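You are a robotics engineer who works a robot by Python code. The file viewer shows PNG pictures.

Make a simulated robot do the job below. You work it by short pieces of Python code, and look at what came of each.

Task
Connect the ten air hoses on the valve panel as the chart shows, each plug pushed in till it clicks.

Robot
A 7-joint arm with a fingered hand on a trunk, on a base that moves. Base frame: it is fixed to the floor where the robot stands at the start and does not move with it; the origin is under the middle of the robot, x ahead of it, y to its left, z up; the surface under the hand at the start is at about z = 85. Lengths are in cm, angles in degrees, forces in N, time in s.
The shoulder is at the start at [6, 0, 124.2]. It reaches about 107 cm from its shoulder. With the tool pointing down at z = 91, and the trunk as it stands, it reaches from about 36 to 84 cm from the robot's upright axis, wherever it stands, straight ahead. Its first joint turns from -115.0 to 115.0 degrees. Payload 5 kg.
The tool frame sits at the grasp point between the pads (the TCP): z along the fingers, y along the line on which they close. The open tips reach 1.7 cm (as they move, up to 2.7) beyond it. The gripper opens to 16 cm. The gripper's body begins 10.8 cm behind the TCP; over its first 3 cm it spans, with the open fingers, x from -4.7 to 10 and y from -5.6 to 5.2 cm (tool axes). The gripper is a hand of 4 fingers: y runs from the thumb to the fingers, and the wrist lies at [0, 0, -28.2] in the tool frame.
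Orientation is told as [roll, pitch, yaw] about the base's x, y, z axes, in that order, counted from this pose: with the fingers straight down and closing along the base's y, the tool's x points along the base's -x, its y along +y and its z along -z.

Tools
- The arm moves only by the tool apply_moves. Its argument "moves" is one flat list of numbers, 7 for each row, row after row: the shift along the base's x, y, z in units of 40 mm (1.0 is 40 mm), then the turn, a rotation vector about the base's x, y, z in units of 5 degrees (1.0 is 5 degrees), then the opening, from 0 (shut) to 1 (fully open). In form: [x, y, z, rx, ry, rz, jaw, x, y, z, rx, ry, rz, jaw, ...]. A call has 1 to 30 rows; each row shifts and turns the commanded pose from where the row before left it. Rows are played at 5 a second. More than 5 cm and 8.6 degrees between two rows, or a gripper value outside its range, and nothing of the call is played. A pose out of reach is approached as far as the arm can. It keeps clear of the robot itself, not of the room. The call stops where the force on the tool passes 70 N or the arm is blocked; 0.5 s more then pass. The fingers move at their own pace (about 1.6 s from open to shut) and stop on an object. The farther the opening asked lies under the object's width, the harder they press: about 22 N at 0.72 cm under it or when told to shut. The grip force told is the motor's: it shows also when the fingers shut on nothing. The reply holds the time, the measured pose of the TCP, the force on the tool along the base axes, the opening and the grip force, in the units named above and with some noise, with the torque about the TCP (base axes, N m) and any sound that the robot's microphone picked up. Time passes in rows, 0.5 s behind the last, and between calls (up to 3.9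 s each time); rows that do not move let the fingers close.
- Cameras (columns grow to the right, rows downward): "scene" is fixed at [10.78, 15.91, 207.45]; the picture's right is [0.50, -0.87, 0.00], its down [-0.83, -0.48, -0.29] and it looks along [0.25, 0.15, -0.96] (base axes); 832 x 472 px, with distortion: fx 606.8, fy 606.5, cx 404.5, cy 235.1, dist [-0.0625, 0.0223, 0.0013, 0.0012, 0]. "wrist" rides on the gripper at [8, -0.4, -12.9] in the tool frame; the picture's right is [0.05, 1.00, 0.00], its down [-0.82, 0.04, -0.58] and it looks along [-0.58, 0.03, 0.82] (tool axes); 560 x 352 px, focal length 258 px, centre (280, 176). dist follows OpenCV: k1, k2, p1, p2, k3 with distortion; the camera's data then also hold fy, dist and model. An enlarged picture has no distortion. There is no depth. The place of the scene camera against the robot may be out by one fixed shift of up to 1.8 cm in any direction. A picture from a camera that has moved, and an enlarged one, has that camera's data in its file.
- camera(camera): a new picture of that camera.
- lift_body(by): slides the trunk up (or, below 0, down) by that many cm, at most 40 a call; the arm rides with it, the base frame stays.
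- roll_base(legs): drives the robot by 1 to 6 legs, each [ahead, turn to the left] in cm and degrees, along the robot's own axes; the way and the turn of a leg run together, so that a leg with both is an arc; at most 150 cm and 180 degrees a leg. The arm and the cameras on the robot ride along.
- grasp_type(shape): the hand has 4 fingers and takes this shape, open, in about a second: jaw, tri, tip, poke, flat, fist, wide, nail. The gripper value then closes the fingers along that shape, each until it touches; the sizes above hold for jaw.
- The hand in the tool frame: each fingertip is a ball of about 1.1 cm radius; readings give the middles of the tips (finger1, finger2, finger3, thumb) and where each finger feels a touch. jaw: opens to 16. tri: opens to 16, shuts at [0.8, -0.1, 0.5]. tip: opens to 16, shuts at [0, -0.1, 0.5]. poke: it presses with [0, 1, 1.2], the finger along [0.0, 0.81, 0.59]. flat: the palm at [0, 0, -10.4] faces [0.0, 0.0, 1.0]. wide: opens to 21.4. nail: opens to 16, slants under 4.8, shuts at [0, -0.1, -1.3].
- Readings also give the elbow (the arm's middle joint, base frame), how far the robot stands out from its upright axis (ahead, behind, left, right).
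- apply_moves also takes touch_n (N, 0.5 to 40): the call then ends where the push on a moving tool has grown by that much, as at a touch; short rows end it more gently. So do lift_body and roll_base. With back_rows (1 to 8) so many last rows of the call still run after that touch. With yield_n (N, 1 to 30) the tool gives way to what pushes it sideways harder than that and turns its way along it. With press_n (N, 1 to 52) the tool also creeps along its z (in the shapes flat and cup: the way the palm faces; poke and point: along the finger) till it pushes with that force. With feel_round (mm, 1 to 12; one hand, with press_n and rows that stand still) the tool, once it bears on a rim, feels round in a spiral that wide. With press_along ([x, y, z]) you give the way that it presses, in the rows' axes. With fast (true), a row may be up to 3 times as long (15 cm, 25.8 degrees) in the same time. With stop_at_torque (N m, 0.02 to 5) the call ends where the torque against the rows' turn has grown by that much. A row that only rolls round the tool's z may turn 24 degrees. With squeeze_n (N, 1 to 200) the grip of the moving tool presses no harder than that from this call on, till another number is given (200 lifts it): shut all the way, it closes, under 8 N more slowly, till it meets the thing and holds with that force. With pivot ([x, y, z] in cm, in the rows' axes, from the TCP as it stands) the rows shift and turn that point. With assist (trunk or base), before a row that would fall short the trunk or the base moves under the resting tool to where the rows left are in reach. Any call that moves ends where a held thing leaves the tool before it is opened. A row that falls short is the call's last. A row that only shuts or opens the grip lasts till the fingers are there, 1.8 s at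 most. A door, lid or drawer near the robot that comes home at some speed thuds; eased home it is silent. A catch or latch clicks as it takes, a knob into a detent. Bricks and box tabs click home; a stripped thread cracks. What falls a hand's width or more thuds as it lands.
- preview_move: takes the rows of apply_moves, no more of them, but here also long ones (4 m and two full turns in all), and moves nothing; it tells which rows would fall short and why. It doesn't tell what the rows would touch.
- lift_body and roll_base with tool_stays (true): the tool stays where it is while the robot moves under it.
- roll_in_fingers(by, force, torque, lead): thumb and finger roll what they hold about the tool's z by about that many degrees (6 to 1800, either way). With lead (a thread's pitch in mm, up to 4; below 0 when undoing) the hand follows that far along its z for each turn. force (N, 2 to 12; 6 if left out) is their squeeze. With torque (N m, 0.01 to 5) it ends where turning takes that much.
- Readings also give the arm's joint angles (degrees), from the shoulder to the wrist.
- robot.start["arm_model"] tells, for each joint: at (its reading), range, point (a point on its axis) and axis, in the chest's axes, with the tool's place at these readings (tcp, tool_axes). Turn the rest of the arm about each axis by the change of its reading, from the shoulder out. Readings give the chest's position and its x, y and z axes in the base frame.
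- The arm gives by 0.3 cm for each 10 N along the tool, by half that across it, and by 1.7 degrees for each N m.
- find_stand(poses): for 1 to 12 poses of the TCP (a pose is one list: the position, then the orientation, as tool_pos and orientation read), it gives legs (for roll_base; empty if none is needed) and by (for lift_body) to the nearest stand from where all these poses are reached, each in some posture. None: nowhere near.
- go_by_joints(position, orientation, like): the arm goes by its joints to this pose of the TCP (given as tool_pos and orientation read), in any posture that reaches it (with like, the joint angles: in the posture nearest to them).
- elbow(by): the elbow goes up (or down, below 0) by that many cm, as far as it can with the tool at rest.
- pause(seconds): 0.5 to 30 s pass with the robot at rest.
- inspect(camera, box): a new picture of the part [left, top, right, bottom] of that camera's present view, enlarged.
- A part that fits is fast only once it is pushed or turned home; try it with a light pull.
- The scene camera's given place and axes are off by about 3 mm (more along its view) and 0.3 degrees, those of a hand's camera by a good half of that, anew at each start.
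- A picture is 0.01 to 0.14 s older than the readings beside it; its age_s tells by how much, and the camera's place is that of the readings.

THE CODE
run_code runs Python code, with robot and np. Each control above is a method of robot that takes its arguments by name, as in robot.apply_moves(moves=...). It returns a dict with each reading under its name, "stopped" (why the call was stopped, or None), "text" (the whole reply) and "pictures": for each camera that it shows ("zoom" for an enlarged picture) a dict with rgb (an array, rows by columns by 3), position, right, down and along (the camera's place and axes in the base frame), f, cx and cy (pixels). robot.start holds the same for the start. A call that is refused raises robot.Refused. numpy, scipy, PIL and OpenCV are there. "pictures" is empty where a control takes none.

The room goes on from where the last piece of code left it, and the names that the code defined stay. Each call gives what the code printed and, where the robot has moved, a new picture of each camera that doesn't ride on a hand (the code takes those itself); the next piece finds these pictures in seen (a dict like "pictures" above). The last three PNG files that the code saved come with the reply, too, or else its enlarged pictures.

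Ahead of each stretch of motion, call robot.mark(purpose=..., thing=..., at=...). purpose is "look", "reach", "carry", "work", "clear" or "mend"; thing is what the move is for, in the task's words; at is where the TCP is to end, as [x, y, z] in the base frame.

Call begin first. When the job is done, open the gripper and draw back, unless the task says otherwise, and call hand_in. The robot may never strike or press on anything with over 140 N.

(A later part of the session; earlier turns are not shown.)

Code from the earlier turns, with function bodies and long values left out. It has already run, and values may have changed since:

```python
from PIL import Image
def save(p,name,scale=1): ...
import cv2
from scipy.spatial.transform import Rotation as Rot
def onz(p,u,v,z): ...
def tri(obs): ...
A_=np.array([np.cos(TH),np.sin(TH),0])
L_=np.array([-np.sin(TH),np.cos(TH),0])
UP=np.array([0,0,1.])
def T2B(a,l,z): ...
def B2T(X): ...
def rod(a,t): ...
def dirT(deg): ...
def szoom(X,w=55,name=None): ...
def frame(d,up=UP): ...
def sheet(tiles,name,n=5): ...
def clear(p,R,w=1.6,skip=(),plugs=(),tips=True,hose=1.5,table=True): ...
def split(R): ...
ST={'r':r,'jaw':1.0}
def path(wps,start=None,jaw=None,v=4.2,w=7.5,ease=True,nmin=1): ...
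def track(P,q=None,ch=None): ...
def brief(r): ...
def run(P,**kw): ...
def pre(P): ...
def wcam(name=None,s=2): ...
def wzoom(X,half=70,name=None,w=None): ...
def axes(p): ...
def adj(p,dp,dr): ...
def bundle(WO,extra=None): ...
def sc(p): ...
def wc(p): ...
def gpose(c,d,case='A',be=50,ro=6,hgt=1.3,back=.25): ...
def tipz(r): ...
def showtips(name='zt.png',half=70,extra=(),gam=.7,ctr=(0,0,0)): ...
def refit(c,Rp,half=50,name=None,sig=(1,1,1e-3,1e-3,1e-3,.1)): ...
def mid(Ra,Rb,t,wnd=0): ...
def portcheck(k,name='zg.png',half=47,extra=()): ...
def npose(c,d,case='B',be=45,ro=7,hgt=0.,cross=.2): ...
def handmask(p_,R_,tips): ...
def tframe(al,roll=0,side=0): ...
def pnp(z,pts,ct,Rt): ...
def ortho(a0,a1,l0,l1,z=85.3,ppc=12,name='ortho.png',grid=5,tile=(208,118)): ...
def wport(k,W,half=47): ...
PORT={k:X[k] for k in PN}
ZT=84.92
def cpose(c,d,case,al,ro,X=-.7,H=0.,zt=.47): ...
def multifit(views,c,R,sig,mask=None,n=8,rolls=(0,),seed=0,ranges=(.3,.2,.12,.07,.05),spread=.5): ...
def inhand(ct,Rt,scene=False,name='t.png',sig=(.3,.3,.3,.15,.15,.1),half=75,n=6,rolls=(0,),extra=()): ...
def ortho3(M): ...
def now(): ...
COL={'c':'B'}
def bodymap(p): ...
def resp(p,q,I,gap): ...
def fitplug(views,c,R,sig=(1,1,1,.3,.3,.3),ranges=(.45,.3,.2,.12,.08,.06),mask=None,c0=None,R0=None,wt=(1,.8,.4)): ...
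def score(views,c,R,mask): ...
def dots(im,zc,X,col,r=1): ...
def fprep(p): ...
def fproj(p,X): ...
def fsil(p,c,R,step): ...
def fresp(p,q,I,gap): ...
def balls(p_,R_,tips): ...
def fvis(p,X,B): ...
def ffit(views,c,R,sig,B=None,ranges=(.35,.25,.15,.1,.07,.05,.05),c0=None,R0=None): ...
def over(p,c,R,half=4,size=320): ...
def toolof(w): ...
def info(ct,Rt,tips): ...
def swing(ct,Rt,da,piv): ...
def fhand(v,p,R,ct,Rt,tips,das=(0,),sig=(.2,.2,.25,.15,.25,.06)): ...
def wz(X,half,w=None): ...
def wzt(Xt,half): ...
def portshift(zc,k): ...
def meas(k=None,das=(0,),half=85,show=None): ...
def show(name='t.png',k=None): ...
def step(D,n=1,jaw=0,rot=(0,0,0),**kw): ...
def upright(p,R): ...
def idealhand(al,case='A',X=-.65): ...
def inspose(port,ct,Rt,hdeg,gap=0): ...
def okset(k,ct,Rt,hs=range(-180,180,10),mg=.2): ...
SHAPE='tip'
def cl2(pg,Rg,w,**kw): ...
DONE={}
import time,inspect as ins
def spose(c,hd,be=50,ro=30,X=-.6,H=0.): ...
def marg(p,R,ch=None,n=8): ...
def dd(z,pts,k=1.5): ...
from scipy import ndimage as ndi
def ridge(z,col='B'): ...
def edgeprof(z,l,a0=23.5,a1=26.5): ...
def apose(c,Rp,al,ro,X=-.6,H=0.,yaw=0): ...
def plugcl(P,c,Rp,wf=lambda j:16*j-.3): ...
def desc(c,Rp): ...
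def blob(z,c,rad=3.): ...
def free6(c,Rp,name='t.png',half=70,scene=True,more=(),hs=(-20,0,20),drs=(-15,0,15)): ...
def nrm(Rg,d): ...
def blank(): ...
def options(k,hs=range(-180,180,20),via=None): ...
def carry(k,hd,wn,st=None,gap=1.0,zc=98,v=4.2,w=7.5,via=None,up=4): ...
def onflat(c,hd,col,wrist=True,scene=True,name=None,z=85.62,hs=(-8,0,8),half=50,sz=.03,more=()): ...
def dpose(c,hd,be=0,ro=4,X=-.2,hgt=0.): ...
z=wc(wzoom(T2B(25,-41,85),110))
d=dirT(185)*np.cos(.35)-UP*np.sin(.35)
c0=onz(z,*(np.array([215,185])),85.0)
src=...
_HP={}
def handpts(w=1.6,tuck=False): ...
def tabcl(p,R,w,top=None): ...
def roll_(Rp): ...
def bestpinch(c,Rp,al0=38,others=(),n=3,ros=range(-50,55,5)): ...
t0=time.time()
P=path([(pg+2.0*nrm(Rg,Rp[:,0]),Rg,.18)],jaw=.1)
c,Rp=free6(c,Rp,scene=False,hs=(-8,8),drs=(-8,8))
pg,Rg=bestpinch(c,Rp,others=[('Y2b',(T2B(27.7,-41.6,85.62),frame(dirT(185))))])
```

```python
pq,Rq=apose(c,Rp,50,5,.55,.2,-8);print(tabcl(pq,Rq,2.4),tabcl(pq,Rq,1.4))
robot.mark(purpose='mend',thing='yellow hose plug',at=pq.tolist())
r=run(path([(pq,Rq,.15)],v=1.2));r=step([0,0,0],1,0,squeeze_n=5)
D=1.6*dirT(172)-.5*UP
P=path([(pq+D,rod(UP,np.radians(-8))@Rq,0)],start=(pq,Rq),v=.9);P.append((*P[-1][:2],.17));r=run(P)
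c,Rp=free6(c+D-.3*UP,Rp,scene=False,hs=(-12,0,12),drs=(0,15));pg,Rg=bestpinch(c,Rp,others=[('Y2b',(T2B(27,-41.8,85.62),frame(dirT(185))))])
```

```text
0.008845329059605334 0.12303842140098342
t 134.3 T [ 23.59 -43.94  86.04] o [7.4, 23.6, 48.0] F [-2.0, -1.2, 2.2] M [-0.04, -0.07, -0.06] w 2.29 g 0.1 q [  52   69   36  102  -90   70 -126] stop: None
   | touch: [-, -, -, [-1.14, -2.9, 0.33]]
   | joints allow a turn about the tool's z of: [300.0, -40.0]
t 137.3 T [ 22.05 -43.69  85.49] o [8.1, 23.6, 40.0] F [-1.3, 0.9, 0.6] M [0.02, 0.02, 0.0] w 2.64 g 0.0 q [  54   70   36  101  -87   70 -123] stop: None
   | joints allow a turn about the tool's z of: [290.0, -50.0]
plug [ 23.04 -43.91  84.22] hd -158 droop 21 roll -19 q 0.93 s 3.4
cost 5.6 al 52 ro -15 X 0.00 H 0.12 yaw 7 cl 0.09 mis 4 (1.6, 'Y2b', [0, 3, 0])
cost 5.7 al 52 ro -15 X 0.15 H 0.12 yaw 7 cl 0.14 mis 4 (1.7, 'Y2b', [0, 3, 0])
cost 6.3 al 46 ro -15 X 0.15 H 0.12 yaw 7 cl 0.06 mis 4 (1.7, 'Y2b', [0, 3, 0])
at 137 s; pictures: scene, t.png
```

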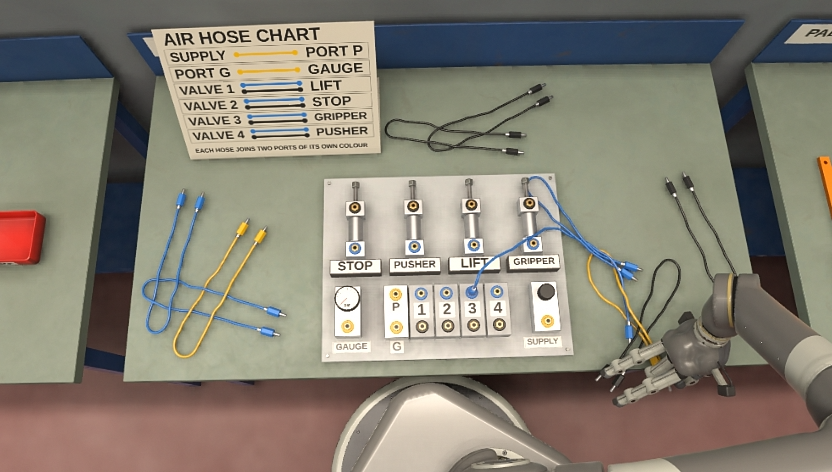

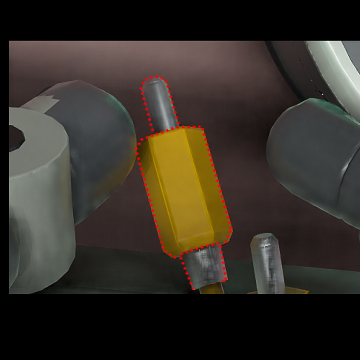

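```python
pg,Rg=apose(c,Rp,50,-13,-.05,.12,5);print(tabcl(pg,Rg,2.3),tabcl(pg,Rg,1.4))
robot.mark(purpose='reach',thing='yellow hose plug',at=pg.tolist())
P=path([(pg+.7*nrm(Rg,Rp[:,0]),Rg,.17),(pg,Rg,.15)],v=1,w=6);print(plugcl(P,c,Rp),track(P)[1:]);r=run(P)
def inh(c,Rp):
    p,R=now();ST['ct'],ST['Rt']=R.T@(c-p),R.T@Rp;return meas()
o=inh(c,Rp);show()
```

```text
-0.019460293970189557 0.022152634836851703
[0.1, 0.2, 0.3, 0.4, 0.4, 0.5, 0.4, 0.2] (np.float64(0.0181959544187779), array([ 58.51,  77.54, 112.89,  24.75,  44.46,  97.69,  51.95]))
t 139.3 T [ 23.1  -43.69  84.64] o [-14.8, 19.0, 48.2] F [-1.4, 0.5, 0.8] M [0.03, 0.01, -0.02] w 2.15 g 0.1 q [  51   64   30  122 -125   57  -85] stop: None
   | touch: [-, -, -, [-1.28, -2.87, 0.08]]
   | joints allow a turn about the tool's z of: [300.0, -180.0]
c [-0.04 -0.32  0.31] alpha 47.6 side 1.9 pinch X 0.18 H -0.06 q 0.97 tilt 67.2
at 139 s; pictures: scene, t.png
```

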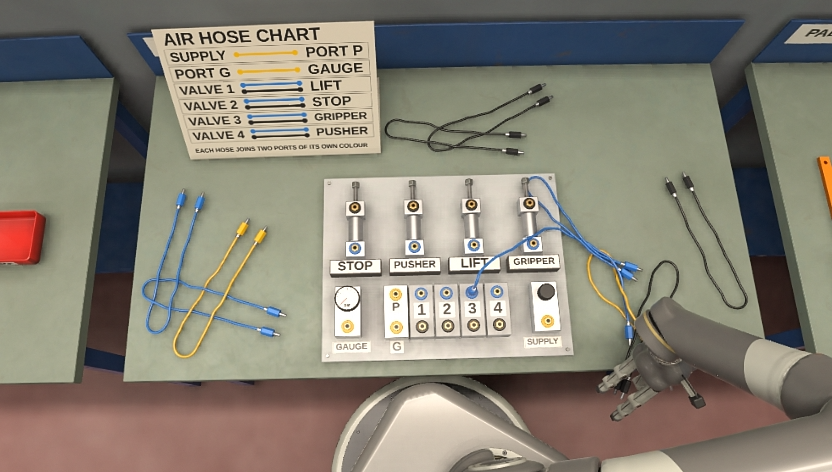

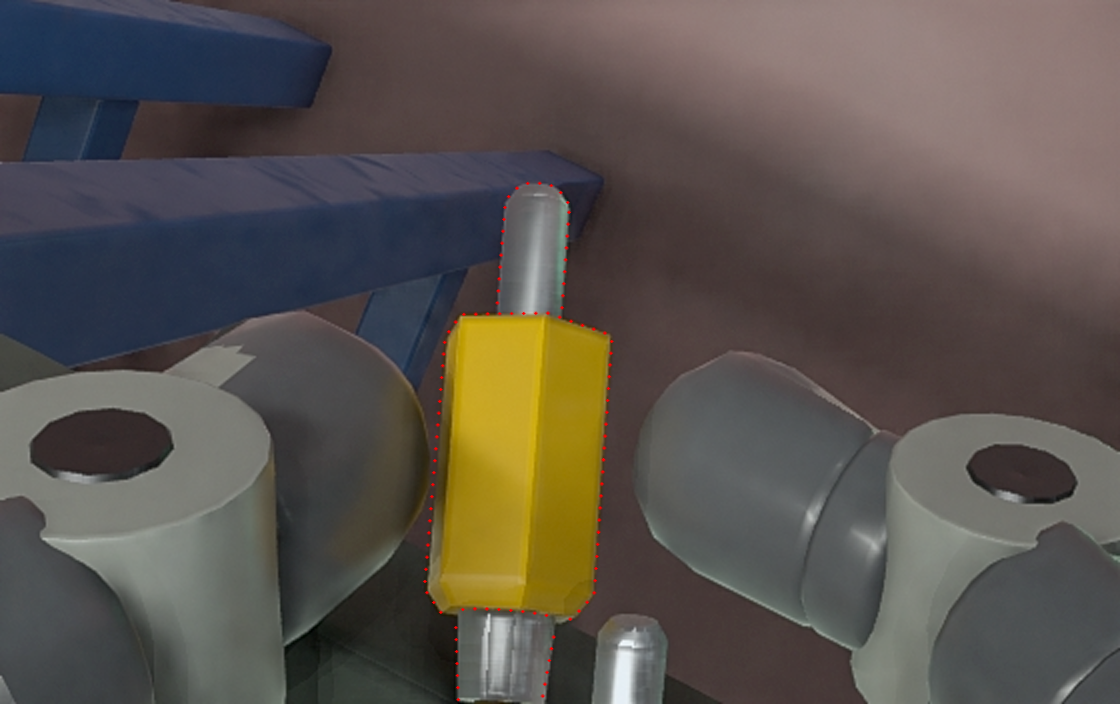

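```python
r=step([0,0,0],1,0,squeeze_n=22);brief(r);o=meas()
def options(k,hs=range(-180,180,15),cmin=-.3,**kw):
    ct,Rt=ST['ct'],ST['Rt'];st=now()
    for hd in hs:
        pi,Ri=inspose(k,ct,Rt,hd,-1.5);cl=min(clear(pi,Ri,1.4,skip=[k],hose=1.0)[0],clear(pi+.2*UP,Ri,2.6,skip=[k],hose=1.0)[0])
        if cl[0]<cmin: continue
        v0,p0=split(st[1]);v1,p1=split(Ri);dq=(p1-p0+180)%360-180;o=[]
        for wn in (0,-int(np.sign(dq))):
            if abs(dq+360*wn)>290: continue
            P=carry(k,hd,wn,st,v=8,w=15,**kw);Q,e,m=track(P)
            if e<1: o.append('w%d turn %d e %.1f m %d j%d'%(wn,dq+360*wn,e,m.min(),m.argmin()+1))
        print(k,hd,cl,o)
options('SU');blank()
```

```text
t 141.6 T [ 23.11 -43.71  84.65] o [-14.8, 19.0, 48.2] F [0.3, -1.0, -1.0] M [-0.01, 0.0, -0.01] w 1.05 g 22.4 q [  51   64   30  122 -125   57  -85] stop: None
   | mean force: [-0.46, 0.1, 0.24]
   | touch: [-, [0.13, 0.58, 0.47], -, [-0.09, -0.73, 0.41]]
   | joints allow a turn about the tool's z of: [300.0, -180.0]
c [-0.03 -0.23  0.19] alpha 48.6 side 0.9 pinch X 0.20 H -0.20 q 0.97 tilt 68.4 
SU -165 (0.3, 'box2', [1, -2, 2]) []
SU -150 (0.3, 'box2', [1, -2, 2]) ['w0 turn 11 e 0.0 m 4 j4']
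SU -135 (0.3, 'box2', [1, -2, 2]) ['w0 turn 26 e 0.1 m 1 j7']
SU -120 (0.3, 'box2', [1, -2, 2]) []
SU -105 (-0.1, 'box5', [0, -4, -1]) []
SU -90 (-0.3, 'box5', [0, -4, -1]) ['w-1 turn -288 e 0.0 m 22 j4']
SU -75 (-0.3, 'box5', [0, -4, -1]) ['w-1 turn -273 e 0.0 m 23 j4']
SU -60 (-0.3, 'box5', [0, -4, -1]) ['w-1 turn -258 e 0.0 m 23 j4']
SU -45 (-0.1, 'box5', [0, -4, -2]) ['w-1 turn -243 e 0.0 m 23 j4']
SU -30 (0.3, 'box2', [1, -2, 2]) ['w-1 turn -228 e 0.0 m 23 j4']
SU -15 (0.3, 'box2', [1, -2, 2]) ['w-1 turn -213 e 0.0 m 23 j4']
SU 0 (0.3, 'box2', [1, -2, 2]) ['w-1 turn -198 e 0.0 m 22 j4']
SU 15 (0.3, 'box2', [1, -2, 2]) ['w-1 turn -183 e 0.0 m 21 j4']
SU 30 (0.3, 'box2', [1, -2, 2]) ['w0 turn -168 e 0.0 m 19 j4']
SU 45 (-0.1, 'box5', [0, 4, -2]) ['w0 turn -153 e 0.0 m 16 j4']
at 142 s; pictures: scene, t.png
```

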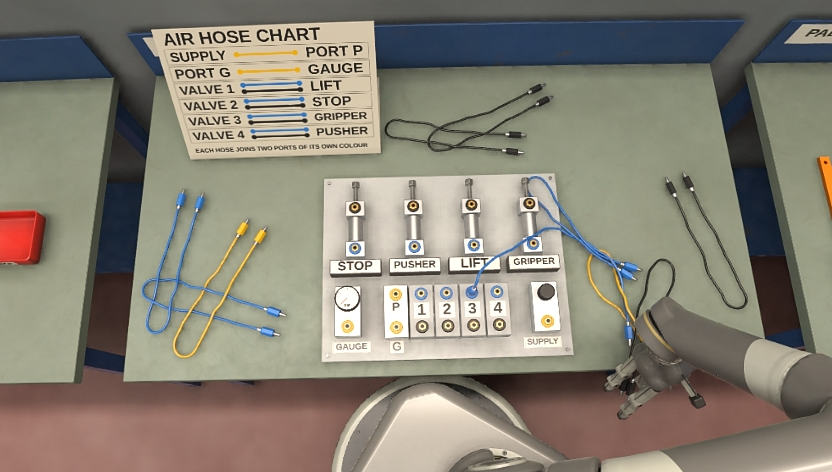

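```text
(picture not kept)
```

```python
def go(k,hd,wn=0,cmin=.5,**kw):
    P=carry(k,hd,wn,**kw);cl=[cl2(p,R,1.4)[0][0] for p,R,j in P[2:]];t=pre(P);print(len(P),'clear',min(cl),t)
    if min(cl)<cmin or not t.startswith('every'): blank();return None
    robot.mark(purpose='carry',thing='hose plug to port '+NAME[k],at=P[-1][0].tolist())
    r=run(P);o=meas(k,das=(-15,0,15));show2(k);return o
def show2(k=None,name='t.png'):
    show(name,k);Image.open(name).crop((260,0,860,704)).resize((420,493)).save(name)
NAME={k:{'ST':'STOP','PU':'PUSHER','LI':'LIFT','GR':'GRIPPER'}[k[:2]]+(' blue' if k[2]=='b' else ' black') for k in PORT if len(k)==3}
NAME.update({k:'valve '+k[0]+(' blue' if k[1]=='b' else ' black') for k in PORT if k[0].isdigit()});NAME.update(P='P',G='G',GA='GAUGE',SU='SUPPLY')
o=go('SU',-145,zc=96,via=(31,-28))
```

```text
13 clear 2.3 every row is in reach
t 144.9 T [ 34.04 -19.62  93.76] o [-1.5, -48.4, 68.2] F [0.1, -0.1, 0.1] M [0.03, -0.03, 0.08] w 1.06 g 22.2 q [  98   86   53  136  -74   27 -160] stop: None
   | touch: [-, [0.07, 0.65, 0.47], -, [-0.11, -0.86, 0.42]]
   | joints allow a turn about the tool's z of: [360.0, -10.0]
c [-0.05 -0.21  0.22] alpha 50.9 side 0.6 pinch X 0.18 H -0.17 q 0.96 tilt 2.3  | tip-port [-0.1   0.1   0.94] portshift [-0.03  0.04  0.  ] 0.84
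at 145 s; pictures: scene, t.png
```

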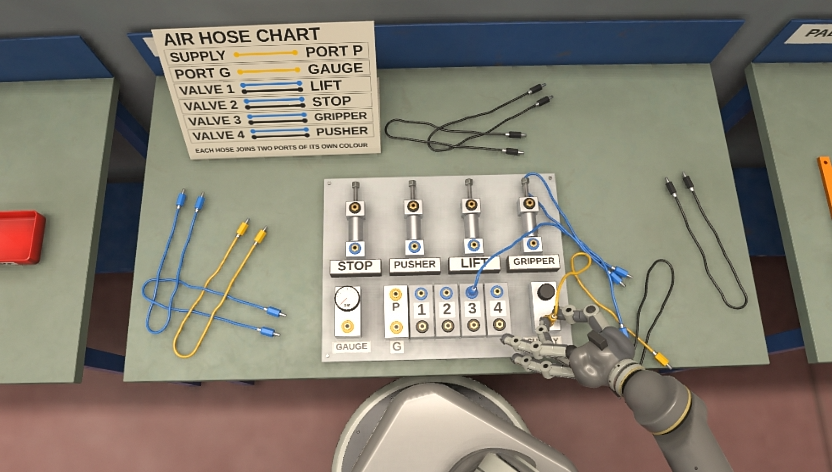

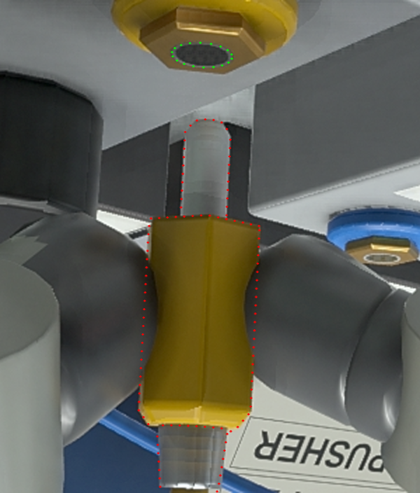

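```python
def insert(k,o,bias=0.):
    p,R,tip,ax=o;w=np.cross(ax,-UP);ang=np.degrees(np.arcsin(np.linalg.norm(w)));w=w/max(1e-9,np.linalg.norm(w))*ang*(ang>1.5)*.8
    Q=Rot.from_rotvec(np.radians(w)).as_matrix();tip2=p+Q@(tip-p);hh=-R[:,2]*[1,1,0];hh/=np.linalg.norm(hh)
    D=ST['port']+.3*UP+bias*hh-tip2;n=max(1,int(np.ceil(ang/6)))
    robot.mark(purpose='work',thing='hose plug into port '+NAME[k],at=(p+D-1.7*UP).tolist())
    m=[*(D/4/n),*(w/5/n),0]*n+[0,0,-.33/4,0,0,0,0]*3
    r=robot.apply_moves(moves=[float(x) for x in m],touch_n=6);ST['r']=r;dep=(p+D)[2]-.3-r['tool_pos'][2]
    print('enter depth %.2f F'%dep,r['force'],r['stopped'] and r['stopped'][:30])
    if dep<.45 or r['stopped']: o=meas(k);show2(k);return False
    return home(k,2.0-dep)
def home(k,dz):
    r=step([0,0,-dz],5,0,touch_n=28);snap='snap' in r['text'] or 'click' in r['text'];F=r['force'];print('push F',F,'snap',snap,r['stopped'] and r['stopped'][:30],[l for l in r['text'].split('\n') if l.startswith('heard')])
    if not snap: o=meas(k);show2(k);return False
    r=step([0,0,max(F[2],0)*.034+.3],2,0);print('pull F',r['force']);o=meas(k);show2(k)
    if r['force'][2]<-3: DONE[k]=1;return True
    return False
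print(insert('SU',o))
```

```text
enter depth 0.43 F [-0.2, 0.8, 4.5] None
c [-0.06 -0.2   0.22] alpha 51.4 side 0.7 pinch X 0.16 H -0.16 q 0.86 tilt 1.0  | tip-port [-0.06 -0.03 -0.47] portshift [ 0.06 -0.08 -0.02] 0.58
False
at 146 s; pictures: scene, t.png
```

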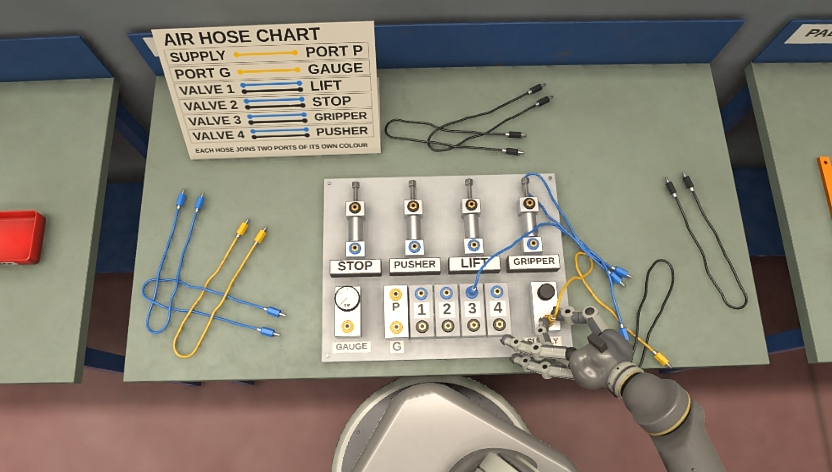

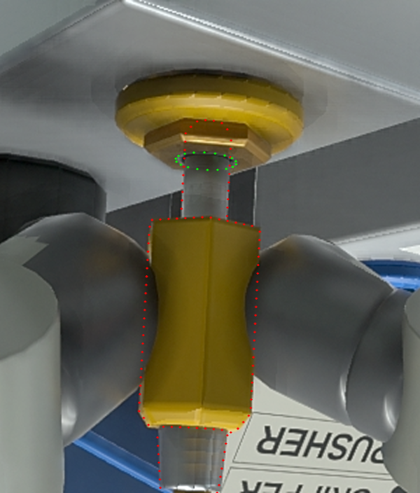

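```python
src=ins.getsource(insert).replace("dep<.45 or r['stopped']","dep<.38").replace("2.0-dep","(2.0-dep if r['stopped'] else 1.35)");exec(src)
print(home('SU',1.35));ortho(18,72,-56,-8,ppc=14,name='ortho.png')
```

```text
push F [0.0, -0.6, 15.4] snap True None ['heard: snap']
pull F [-0.2, -0.2, -6.2]
c [ 0.01 -0.18  0.19] alpha 51.5 side 1.2 pinch X 0.13 H -0.23 q 0.70 tilt 1.3  | tip-port [-0.17 -0.03 -1.35] portshift [-0.01  0.02 -0.02] 0.00
True
at 148 s; pictures: scene, t.png, ortho.png
```

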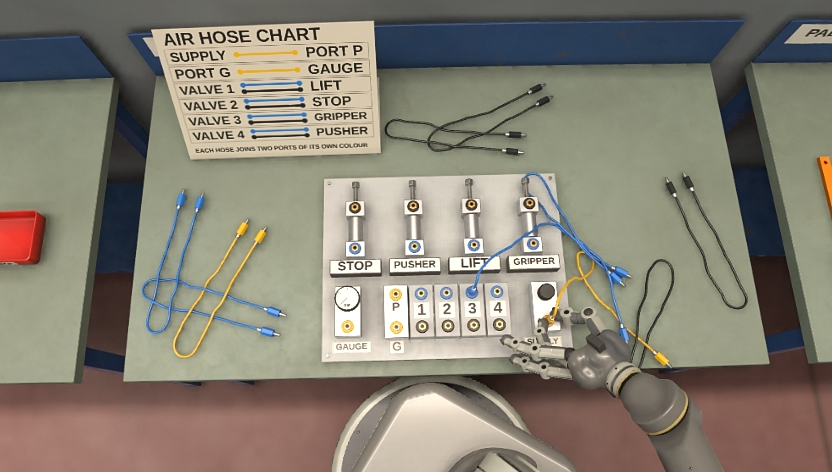

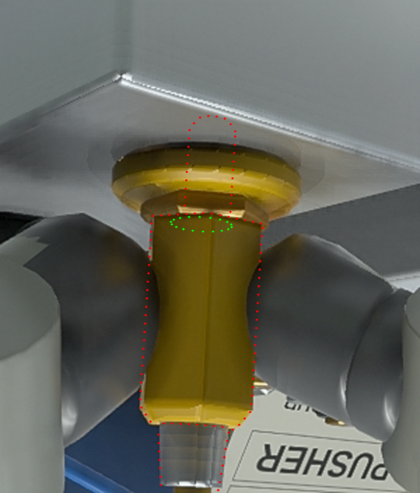

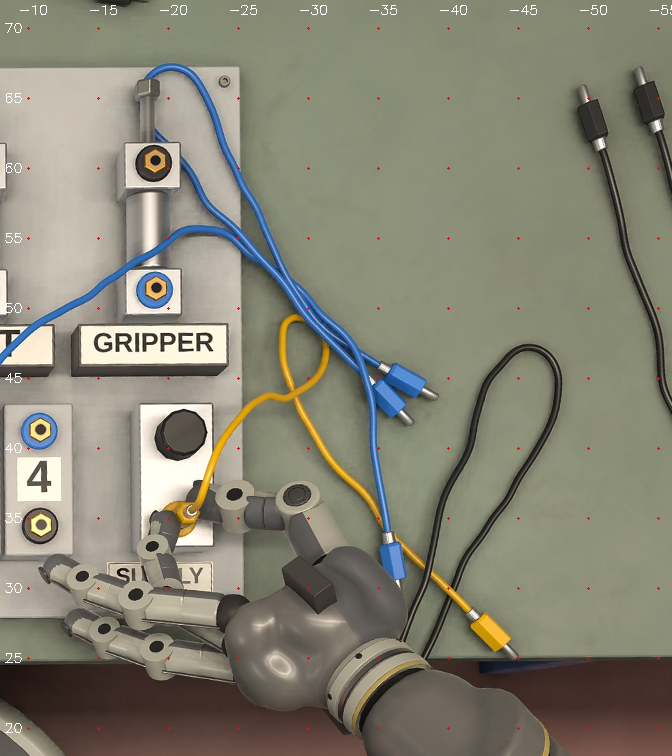

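```python
def leave(k,W,back=4,up=1.5,turn=0,jaw=.2,thing='hose plug',at=None,go_=True,cmin=.3,**kw):
    """open, draw back from the port and flow on through the waypoints W"""
    p0,R0=now();h=-R0[:,2]*[1,1,0];h/=np.linalg.norm(h);W=[(p0+back*h+up*UP,rod(UP,np.radians(turn))@R0,jaw)]+W
    P=path(W,start=(p0,R0),jaw=jaw,**kw);cl=[min(cl2(p,R,16*j-.3,skip=[k] if i<3 else [])[0][0],9) for i,(p,R,j) in enumerate(P[1:])];t=pre(P);print(len(P),cl,t)
    if not go_ or min(cl[1:])<cmin or not t.startswith('every'): blank();return None
    robot.mark(purpose='clear',thing='hose plug in port '+NAME[k],at=W[0][0].tolist())
    step([0,0,-.2],1,jaw);step([0,0,0],1,jaw) if ST['r']['width']<16*jaw-.8 else 0
    robot.mark(purpose='reach',thing=thing,at=(P[-1][0] if at is None else at).tolist());return run(P)
c=T2B(23.3,-31.5,85.2);pg,Rg=dpose(c,140,be=8,ro=10);p0,R0=now()
r=leave('SU',[(T2B(25,-28,96),mid(R0,Rg,.55),.2),(pg+4*UP,Rg,.18)],turn=-5,thing='black hose plug')
if r: w=wcam('t.png',1.5)
```

```text
15 [1.3, 3.6, 5.4, 5.8, 6.7, 7.5, 8.0, 8.0, 7.5, 6.0, 4.3, 2.6, 2.2, 2.7] every row is in reach
t 152.9 T [ 23.66 -31.72  91.02] o [10.3, 7.9, -7.5] F [0.4, 0.6, -0.2] M [-0.05, 0.01, 0.01] w 2.9 g 0.0 q [ 67  54  38 127 -65  36 -75] stop: None
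   | joints allow a turn about the tool's z of: [360.0, -100.0]
at 153 s; pictures: scene, t.png
```

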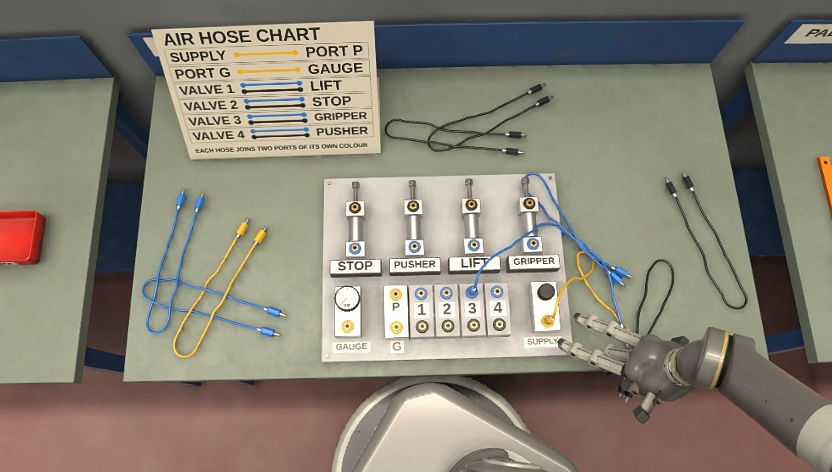

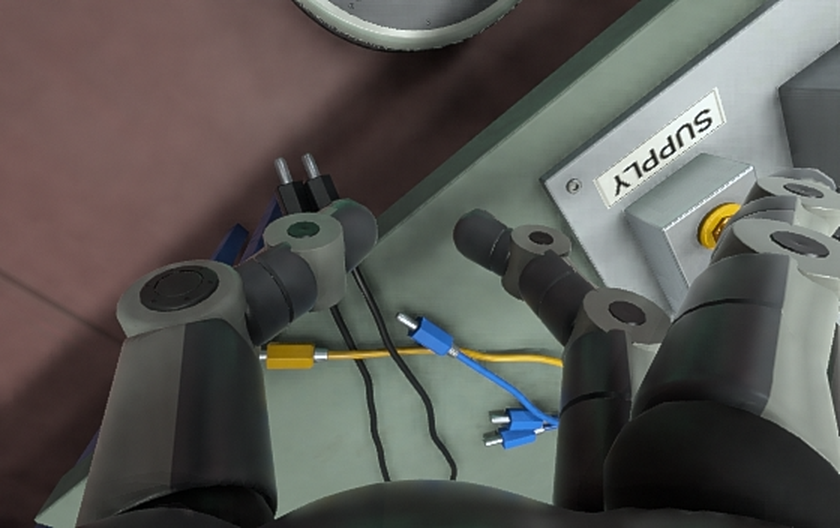

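```python
W_=wc(w);c=onz(W_,205,128,83.5);print(B2T(c))
zw=wc(wzoom(c,47));zs=szoom(c,40)
def gam(im,g=.55): return (255*(im/255.)**g).astype(np.uint8)
save(np.hstack([gam(zw['rgb']),cv2.resize(gam(zs['rgb']),(618,352))]),'t.png')
```

```text
[ 20.98 -35.44  83.5 ]
at 153 s; pictures: t.png
```

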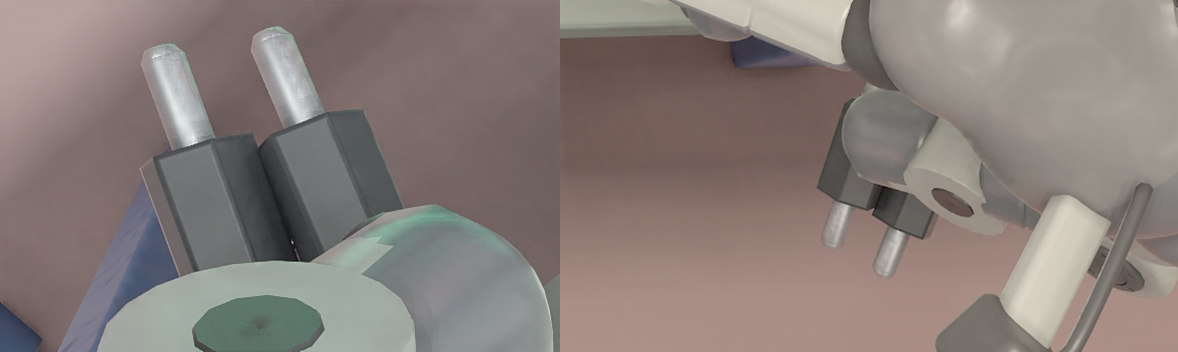

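```python
COL['c']='K';k_=832/618;KK={}
p,R=now();B=balls(p,R,ST['r']['fingertips'])
for nm,(wt,wr,st_,sr) in dict(L=((270,30),(305,122),(271,247),(283,200)),R=((160,47),(192,146),(322,276),(338,229))).items():
    f=lambda a,b:tri([(zw,*a),(zs,b[0]*k_,b[1]*k_)])
    T_,Ro=f(wt,st_),f(wr,sr);T_=T_[0] if isinstance(T_,tuple) else T_;Ro=Ro[0] if isinstance(Ro,tuple) else Ro
    d=(T_-Ro)/np.linalg.norm(T_-Ro);c=T_-2.7*d;print(nm,B2T(T_),np.linalg.norm(T_-Ro),desc(c,frame(d)))
    o=max((ffit([zw,zs],c,frame(d)@rod(np.array([1.,0,0]),np.radians(ro)),(.4,.4,.4,.3,.15,.15),B,ranges=(.2,.15,.1,.07,.05)) for ro in (-20,0,20)),key=lambda o:o[3]);print(desc(*o[:2]),o[2:]);KK[nm]=o[:2]
sheet([gam(over(v,*KK[n],3,280)) for v in (zw,zs) for n in 'LR'],'t.png')
```

```text
L [ 19.28 -33.68  85.24] 1.292533690142669 [ 21.66 -34.81  84.67] hd 155 droop -12 roll 0
[ 21.74 -34.86  84.59] hd 156 droop -14 roll -14 (0.38967136150234744, 1.591078519821167)
R [ 18.51 -34.45  86.57] 1.3941529336145233 [ 20.66 -35.81  85.67] hd 148 droop -20 roll 0
[ 20.84 -35.52  86.14] hd 159 droop 3 roll 2 (0.3672566371681416, 1.7147717475891113)
at 153 s; pictures: t.png
```

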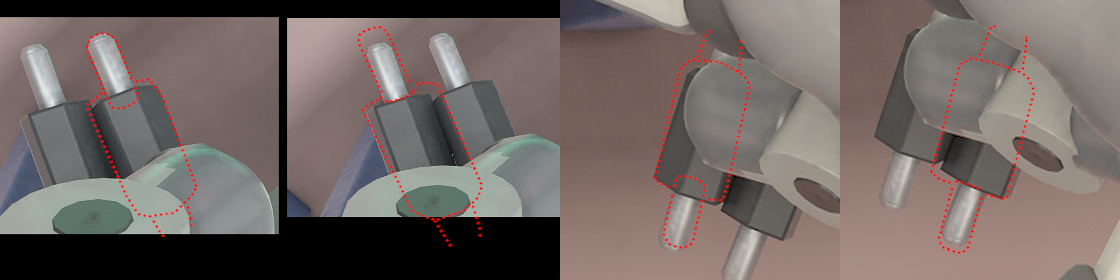

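```python
def fromtip(z,uv,hd,zs_=(81,81.8,82.6,83.4),drs=(25,40,55),V=None,B=None,n=3):
    res=[]
    for zt in zs_:
        for dr in drs:
            for ro in (-20,0,20):
                d=dirT(hd)*np.cos(np.radians(dr))-UP*np.sin(np.radians(dr));c=onz(z,*uv,zt)-2.7*d
                res.append(ffit(V or [z],c,frame(d)@rod(np.array([1.,0,0]),np.radians(ro)),(.8,.8,.8,.3,.2,.2),B,ranges=(.2,.2,.15,.1,.07,.05,.05)))
    res.sort(key=lambda o:-o[3])
    for o in res[:n]: print(desc(*o[:2]),'q %.2f s %.2f'%o[2:])
    return res[0][:2]
KK['L']=fromtip(zw,(272,35),162,B=B,V=[zw,zs]);KK['R']=fromtip(zw,(162,52),162,B=B,V=[zw,zs])
sheet([gam(over(v,*KK[n],3,280)) for v in (zw,zs) for n in 'LR'],'t.png');print(zw['rgb'][100,450],zw['rgb'][200,320],w['rgb'][100,240])
```

```text
[ 21.65 -34.73  85.21] hd 163 droop 35 roll -12 q 0.53 s 2.07
[ 21.66 -34.75  85.12] hd 163 droop 35 roll -11 q 0.51 s 2.07
[ 21.64 -34.72  85.25] hd 163 droop 35 roll -13 q 0.56 s 2.07
[ 20.97 -35.5   86.55] hd 164 droop 29 roll 5 q 0.54 s 2.19
[ 20.97 -35.5   86.56] hd 164 droop 30 roll 6 q 0.52 s 2.18
[ 20.97 -35.5   86.56] hd 164 droop 30 roll 6 q 0.52 s 2.18
[69 54 51] [57 60 60] [57 44 42]
at 153 s; pictures: t.png
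```

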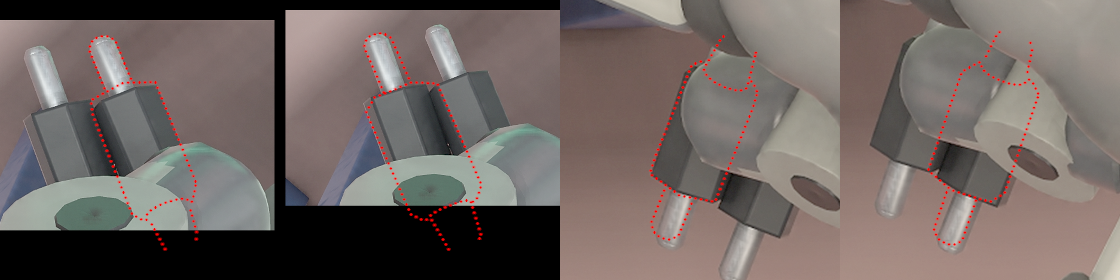

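```python
print(B2T(zw['position']),zw['f'],zw['cx'],zw['cy'],B2T(zw['along']),B2T(zs['position']),zs['f'],zs['rgb'].shape)
for z_ in (81,83,85): print(z_,B2T(onz(zw,270,30,z_)),B2T(onz(zs,271*k_,247*k_,z_)),round((onz(zw,270,30,z_)-zw['position'])@zw['along'],1))
g=zw['rgb'].astype(float).sum(2);
for (u,v) in ((287,75),(177,95)):
    t=np.arange(-40,40,.5);n=np.array([np.cos(.37),-np.sin(.37)]);pr=ndi.map_coordinates(g,[v+t*n[1],u+t*n[0]],order=1);print(pr[::6].round())
z2=wzoom(T2B(25,-37,85),100);save(gam(z2['rgb'],.7),'t.png',1.3)
```

```text
[ 17.27 -29.87 104.62] 1535.4 720.9 464.9 [ 0.47 -0.15 -0.87] [ 16.42   7.84 207.95] 6137.8 (474, 832, 3)
81 [ 19.79 -34.57  81.  ] [ 19.31 -35.07  81.  ] 22.4
83 [ 19.58 -34.17  83.  ] [ 19.26 -34.4   83.  ] 20.5
85 [ 19.36 -33.77  85.  ] [ 19.22 -33.72  85.  ] 18.6
[149. 149. 144. 144. 144. 138. 292. 287. 300. 336. 456. 576. 535. 472. 473. 439. 435. 387. 360. 306. 254. 152. 151. 153. 152. 148. 151.]
[177. 172. 171. 173. 178. 170. 254. 256. 279. 350. 497. 620. 562. 498. 476. 474. 450. 404. 358. 323. 319. 167. 178. 179. 177. 175. 174.]
at 153 s; pictures: t.png
```

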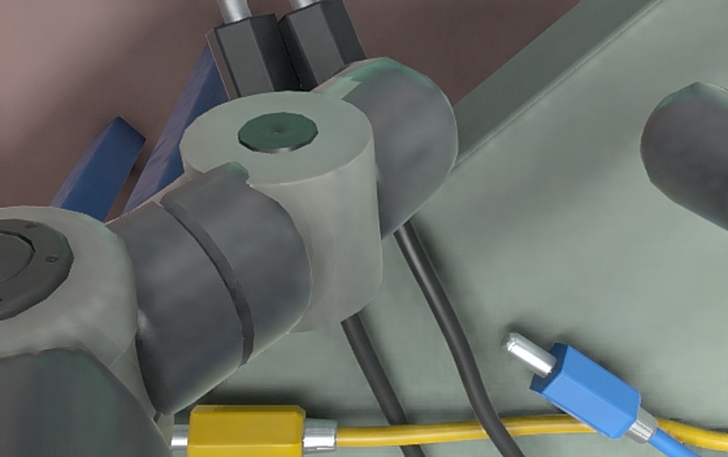

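```python
src=ins.getsource(fprep).replace("else: m=np.clip((5.05-np.log(s/3))/1.0,0,1.4)","else:\n            mu=s/3;m=np.clip((np.log(135)-np.log(mu))/.45,0,1.15)*np.clip(1.15-(r_-g_)/mu/.17,0,1)*np.clip(1.4-(b_-g_)/mu/.2,0,1)");exec(src)
zw.pop('_fK',0);zs.pop('_fK',0)
KK['L']=fromtip(zw,(272,35),162,B=B,V=[zw],zs_=(79.5,80.5,81.5,82.5),drs=(35,50,65));KK['R']=fromtip(zw,(162,52),162,B=B,V=[zw],zs_=(79.5,80.5,81.5,82.5),drs=(35,50,65))
sheet([gam(over(v,*KK[n],3,280)) for v in (zw,zs) for n in 'LR']+[cv2.resize(np.repeat((fprep(zw)[...,:1]*3.5).astype(np.uint8),3,2),(280,280))],'t.png')
```

```text
[ 22.02 -35.11  83.37] hd 162 droop 23 roll 3 q 0.81 s 3.38
[ 22.02 -35.11  83.37] hd 162 droop 22 roll 2 q 0.81 s 3.38
[ 22.03 -35.13  83.31] hd 162 droop 22 roll 4 q 0.81 s 3.38
[ 21.2  -36.48  83.7 ] hd 157 droop 20 roll -2 q 0.76 s 3.06
[ 21.22 -36.54  83.44] hd 157 droop 19 roll 1 q 0.74 s 3.04
[ 21.23 -36.55  83.41] hd 157 droop 19 roll 2 q 0.74 s 3.02
at 153 s; pictures: t.png
```

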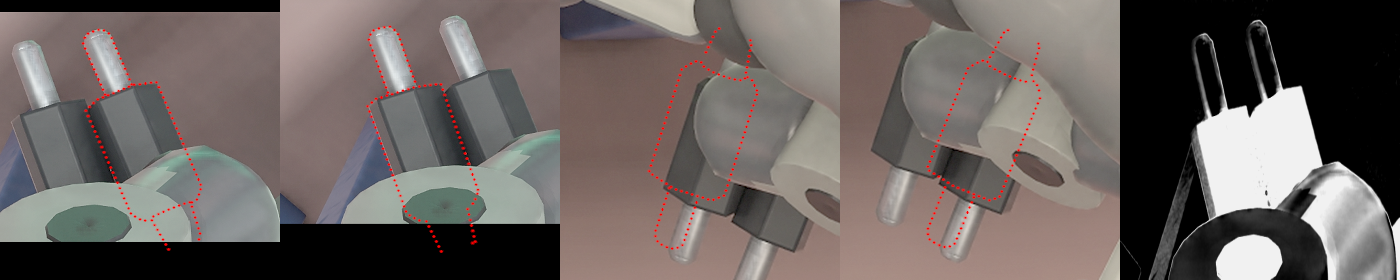

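```python
c,Rp=KK['L'];c=c+np.array([0,0,.1]);Rp=rod(frame(Rp[:,0])[:,1],np.radians(5))@Rp;print(desc(c,Rp))
pg,Rg=bestpinch(c,Rp,ros=range(-45,-10,5));print(cl2(pg,Rg,2.4)[:3],cl2(pg,Rg,1.4)[:3])
P=path([(pg+2.6*nrm(Rg,Rp[:,0]),Rg,.18)]);print(track(P)[1:],[cl2(p,R,2.7)[0][0] for p,R,j in P],pre(P));blank()
```

```text
[ 22.02 -35.11  83.47] hd 162 droop 28 roll 3
Traceback (most recent call last):
  File "code118", line 2, in <module>
    pg,Rg=bestpinch(c,Rp,ros=range(-45,-10,5));print(cl2(pg,Rg,2.4)[:3],cl2(pg,Rg,1.4)[:3])
          ~~~~~~~~~^^^^^^^^^^^^^^^^^^^^^^^^^^^
  File "code104", line 28, in bestpinch
    return apose(c,Rp,*res[0][1:6])
                       ~~~^^^
IndexError: list index out of range
at 153 s; pictures: none, as the robot has not moved
```

```python
cR,RR=KK['R'];RR=rod(frame(RR[:,0])[:,1],np.radians(8))@RR;cR=cR-.15*UP
for nm,(cc,Rr) in dict(L=(c,Rp),R=(cR,RR)).items():
    for al in (40,52,62):
        print(nm,al,[(ro,float(round(min(tabcl(*apose(cc,Rr,al,ro,-.4,0,0),w_) for w_ in (1.4,2.3)),1))) for ro in (-90,-40,-30,-20,0,20,30,40,80,90)])
blank()
```

```text
L 40 [(-90, -2.4), (-40, -1.4), (-30, -1.4), (-20, -1.3), (0, -1.2), (20, -0.4), (30, -0.0), (40, -1.0), (80, -1.7), (90, -2.1)]
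L 52 [(-90, -2.4), (-40, -1.4), (-30, -1.3), (-20, -1.2), (0, -1.2), (20, 0.2), (30, 1.0), (40, 0.2), (80, -1.7), (90, -2.3)]
L 62 [(-90, -2.8), (-40, -1.4), (-30, -1.3), (-20, -1.2), (0, -1.2), (20, 0.7), (30, 1.6), (40, 1.2), (80, -1.5), (90, -2.5)]
R 40 [(-90, -2.2), (-40, -1.4), (-30, -1.4), (-20, -1.3), (0, -1.2), (20, -0.3), (30, 1.2), (40, 0.6), (80, -1.7), (90, -2.0)]
R 52 [(-90, -2.4), (-40, -1.4), (-30, -1.3), (-20, -1.2), (0, -1.2), (20, 0.3), (30, 1.8), (40, 1.8), (80, -0.9), (90, -2.1)]
R 62 [(-90, -2.7), (-40, -1.4), (-30, -1.3), (-20, -1.2), (0, -1.1), (20, 0.8), (30, 2.2), (40, 2.5), (80, -0.2), (90, -1.9)]
at 153 s; pictures: t.png
```

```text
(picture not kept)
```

```python
pg,Rg=apose(cR,RR,44,30,-.3);n_=nrm(Rg,RR[:,0])
robot.mark(purpose='reach',thing='black hose plug',at=pg.tolist())
P=path([(pg+3*n_,Rg,.17)]);print(track(P)[1:],[cl2(p,R,2.7)[0][0] for p,R,j in P]);r=run(P)
cR,RR=free6(cR,RR,scene=False,name=None,hs=(0,),drs=(-8,8),more=[zw]) if 0 else (cR,RR)
p,R=now();B=balls(p,R,r['fingertips']);z2=wc(wzoom((c+cR)/2,70))
o=[max((ffit([z2],cc+dz*UP,Rr,(.6,.6,.6,.3,.2,.2),B,ranges=(.35,.25,.2,.15,.1,.07,.05,.05)) for dz in (-.4,0,.4)),key=lambda o:o[3]) for cc,Rr in ((c,Rp),(cR,RR))]
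for x in o: print(desc(*x[:2]),x[2:])
sheet([gam(over(z2,*x[:2],4,360),.7) for x in o],'t.png')
```

```text
(np.float64(0.00027026591247890407), array([ 45.85,  73.45, 110.13,  21.81, 100.97,  96.42,  32.77])) [2.8, 2.9, 3.6, 3.3, 3.3, 3.7, 4.1, 4.1]
t 154.6 T [ 19.66 -37.57  86.56] o [27.0, 12.9, 30.2] F [0.8, 0.2, -0.1] M [0.02, 0.01, 0.0] w 2.77 g 0.0 q [  67   71   38  101  -65   69 -138] stop: None
   | joints allow a turn about the tool's z of: [360.0, -30.0]
[ 21.76 -35.07  83.84] hd 162 droop 25 roll 2 (0.803680981595092, 3.4495224952697754)
[ 20.97 -36.49  83.92] hd 157 droop 21 roll -0 (0.797752808988764, 3.126404047012329)
at 155 s; pictures: scene, t.png
```

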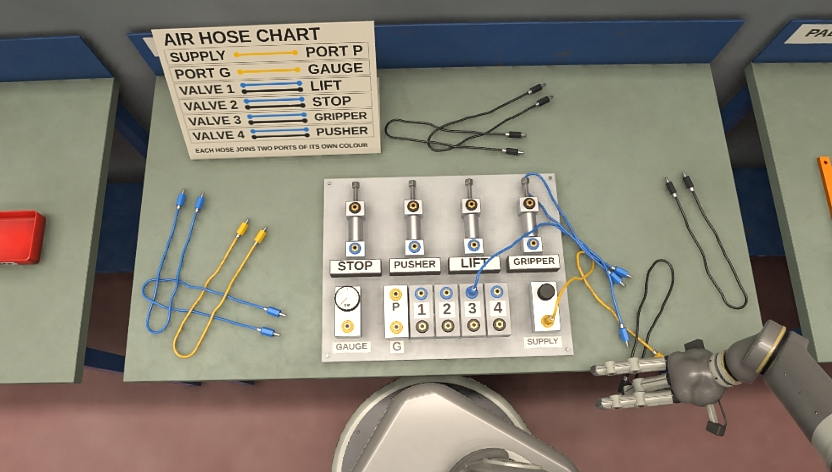

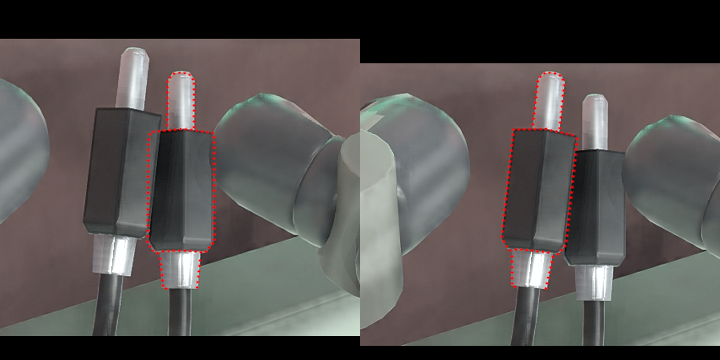

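```python
o=[ffit([z2,zw],*x[:2],(.6,.6,.6,.3,.2,.2),B,ranges=(.15,.1,.07,.05,.05)) for x in o]
for x in o: print(desc(*x[:2]),x[2:])
(c,Rp),(cR,RR)=o[0][:2],o[1][:2]
pg,Rg=apose(cR,RR,44,30,-.1,.05);n_=nrm(Rg,RR[:,0])
r=run(path([(pg+1.8*n_,Rg,.16),(pg,Rg,.15)],v=1.3));r=step([0,0,0],1,0,squeeze_n=8);brief(r)
Q=rod(UP,np.radians(14));pe=pg+T2B(.3,-4.2,0)
robot.mark(purpose='mend',thing='black hose plug, moved off its twin',at=pe.tolist())
P=path([(pe,Q@Rg,0)],start=(pg,Rg),v=1.5);P.append((pe,Q@Rg,.18));r=run(P)
pg2,Rg2=apose(c,Rp,44,30,-.5);n2=nrm(Rg2,Rp[:,0])
robot.mark(purpose='reach',thing='black hose plug',at=pg2.tolist())
r=run(path([(pe+2.8*(Q@n_),Q@Rg,.18),(pg2+2.8*n2,Rg2,.17)],v=2.5))
c,Rp=free6(c,Rp,scene=False,hs=(0,),drs=(-8,8),half=100)
```

```text
[ 21.75 -35.08  83.85] hd 162 droop 25 roll 2 (0.8024691358024691, 3.434910535812378)
[ 20.98 -36.48  83.91] hd 157 droop 21 roll 3 (0.7247191011235955, 2.9158518314361572)
t 155.7 T [ 21.29 -36.78  84.25] o [29.8, 20.0, 31.4] F [-0.2, 0.5, 1.2] M [0.01, -0.01, 0.0] w 2.47 g 0.0 q [  59   76   34   94  -65   76 -138] stop: None
   | joints allow a turn about the tool's z of: [360.0, -30.0]
t 157.2 T [ 21.27 -36.8   84.28] o [29.6, 19.9, 31.4] F [-0.6, 0.0, -0.3] M [0.01, -0.02, 0.01] w 1.22 g 8.1 q [  59   76   35   94  -65   76 -138] stop: None
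   | mean force: [-0.4, 0.1, 0.22]
   | touch: [-, [-0.04, 0.62, 0.61], -, [-0.06, -0.7, 0.41]]
   | joints allow a turn about the tool's z of: [360.0, -30.0]
t 159.5 T [ 21.49 -40.98  84.37] o [29.3, 20.1, 44.9] F [-2.3, -0.1, 1.9] M [-0.07, -0.1, -0.14] w 3.36 g 0.1 q [  53   76   32   88  -70   81 -150] stop: None
   | touch: [-, -, -, [-1.43, -6.57, -5.14]]
   | joints allow a turn about the tool's z of: [360.0, -20.0]
t 161.0 T [ 20.95 -36.45  86.67] o [28.3, 16.2, 35.4] F [-0.7, -0.6, 0.2] M [0.01, 0.03, -0.01] w 2.92 g 0.0 q [  61   72   36  100  -66   73 -139] stop: None
   | joints allow a turn about the tool's z of: [360.0, -30.0]
plug [ 20.78 -35.48  84.04] hd 157 droop 50 roll 3 q 0.22 s 1.2
at 161 s; pictures: scene, t.png
```

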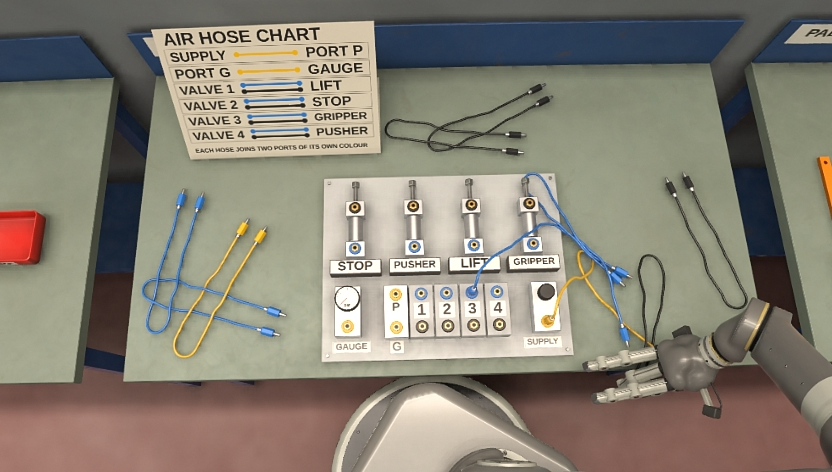

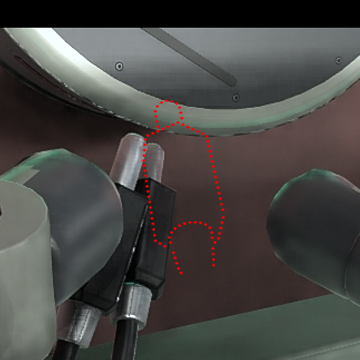

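```python
p,R=now();B=balls(p,R,ST['r']['fingertips']);z2=wc(wzoom(T2B(21,-37.5,83.6),75));save(gam(z2['rgb'],.7),'t.png',1.5)
```

```text
at 165 s; pictures: t.png
```

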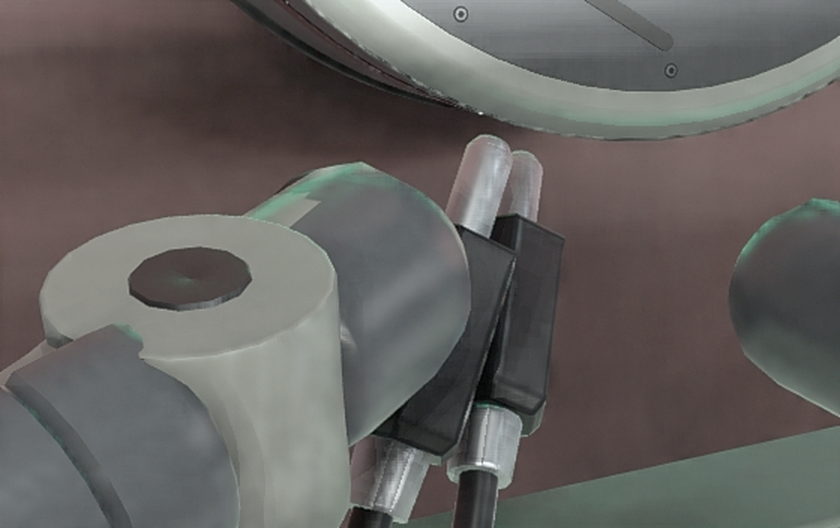

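```python
z2=wc(wzoom(T2B(21,-37.5,83.6),75))
cR,RR=fromtip(z2,(325,96),148,B=B,zs_=(82.5,83.3,84),drs=(15,30));c,Rp=fromtip(z2,(350,106),158,B=B,zs_=(81,81.8,82.5),drs=(25,40))
sheet([gam(over(z2,*x,4,330),.7) for x in ((cR,RR),(c,Rp))],'t.png')
pg,Rg=bestpinch(cR,RR,ros=range(10,60,5),others=[('K3L',(c,Rp))])
```

```text
[ 21.53 -37.89  85.23] hd 145 droop 27 roll -13 q 0.51 s 2.18
[ 21.66 -37.74  84.8 ] hd 147 droop 24 roll -19 q 0.50 s 2.15
[ 21.77 -37.59  84.32] hd 148 droop 20 roll 0 q 0.60 s 2.14
[ 22.03 -36.25  83.33] hd 149 droop 36 roll -5 q 0.76 s 3.41
[ 22.04 -36.23  83.28] hd 149 droop 35 roll -4 q 0.77 s 3.40
[ 22.04 -36.23  83.28] hd 149 droop 35 roll -4 q 0.77 s 3.40
cost 0.6 al 40 ro 40 X -0.60 H 0.00 yaw 0 cl 2.11 mis 3 (0.8, 'K3L', [0, 2, 1])
cost 0.6 al 40 ro 45 X -0.60 H 0.00 yaw 0 cl 1.76 mis 2 (1.0, 'K3L', [0, 2, 1])
cost 0.7 al 34 ro 40 X -0.60 H 0.00 yaw 0 cl 1.66 mis 3 (0.8, 'K3L', [0, 2, 1])
at 169 s; pictures: t.png
```

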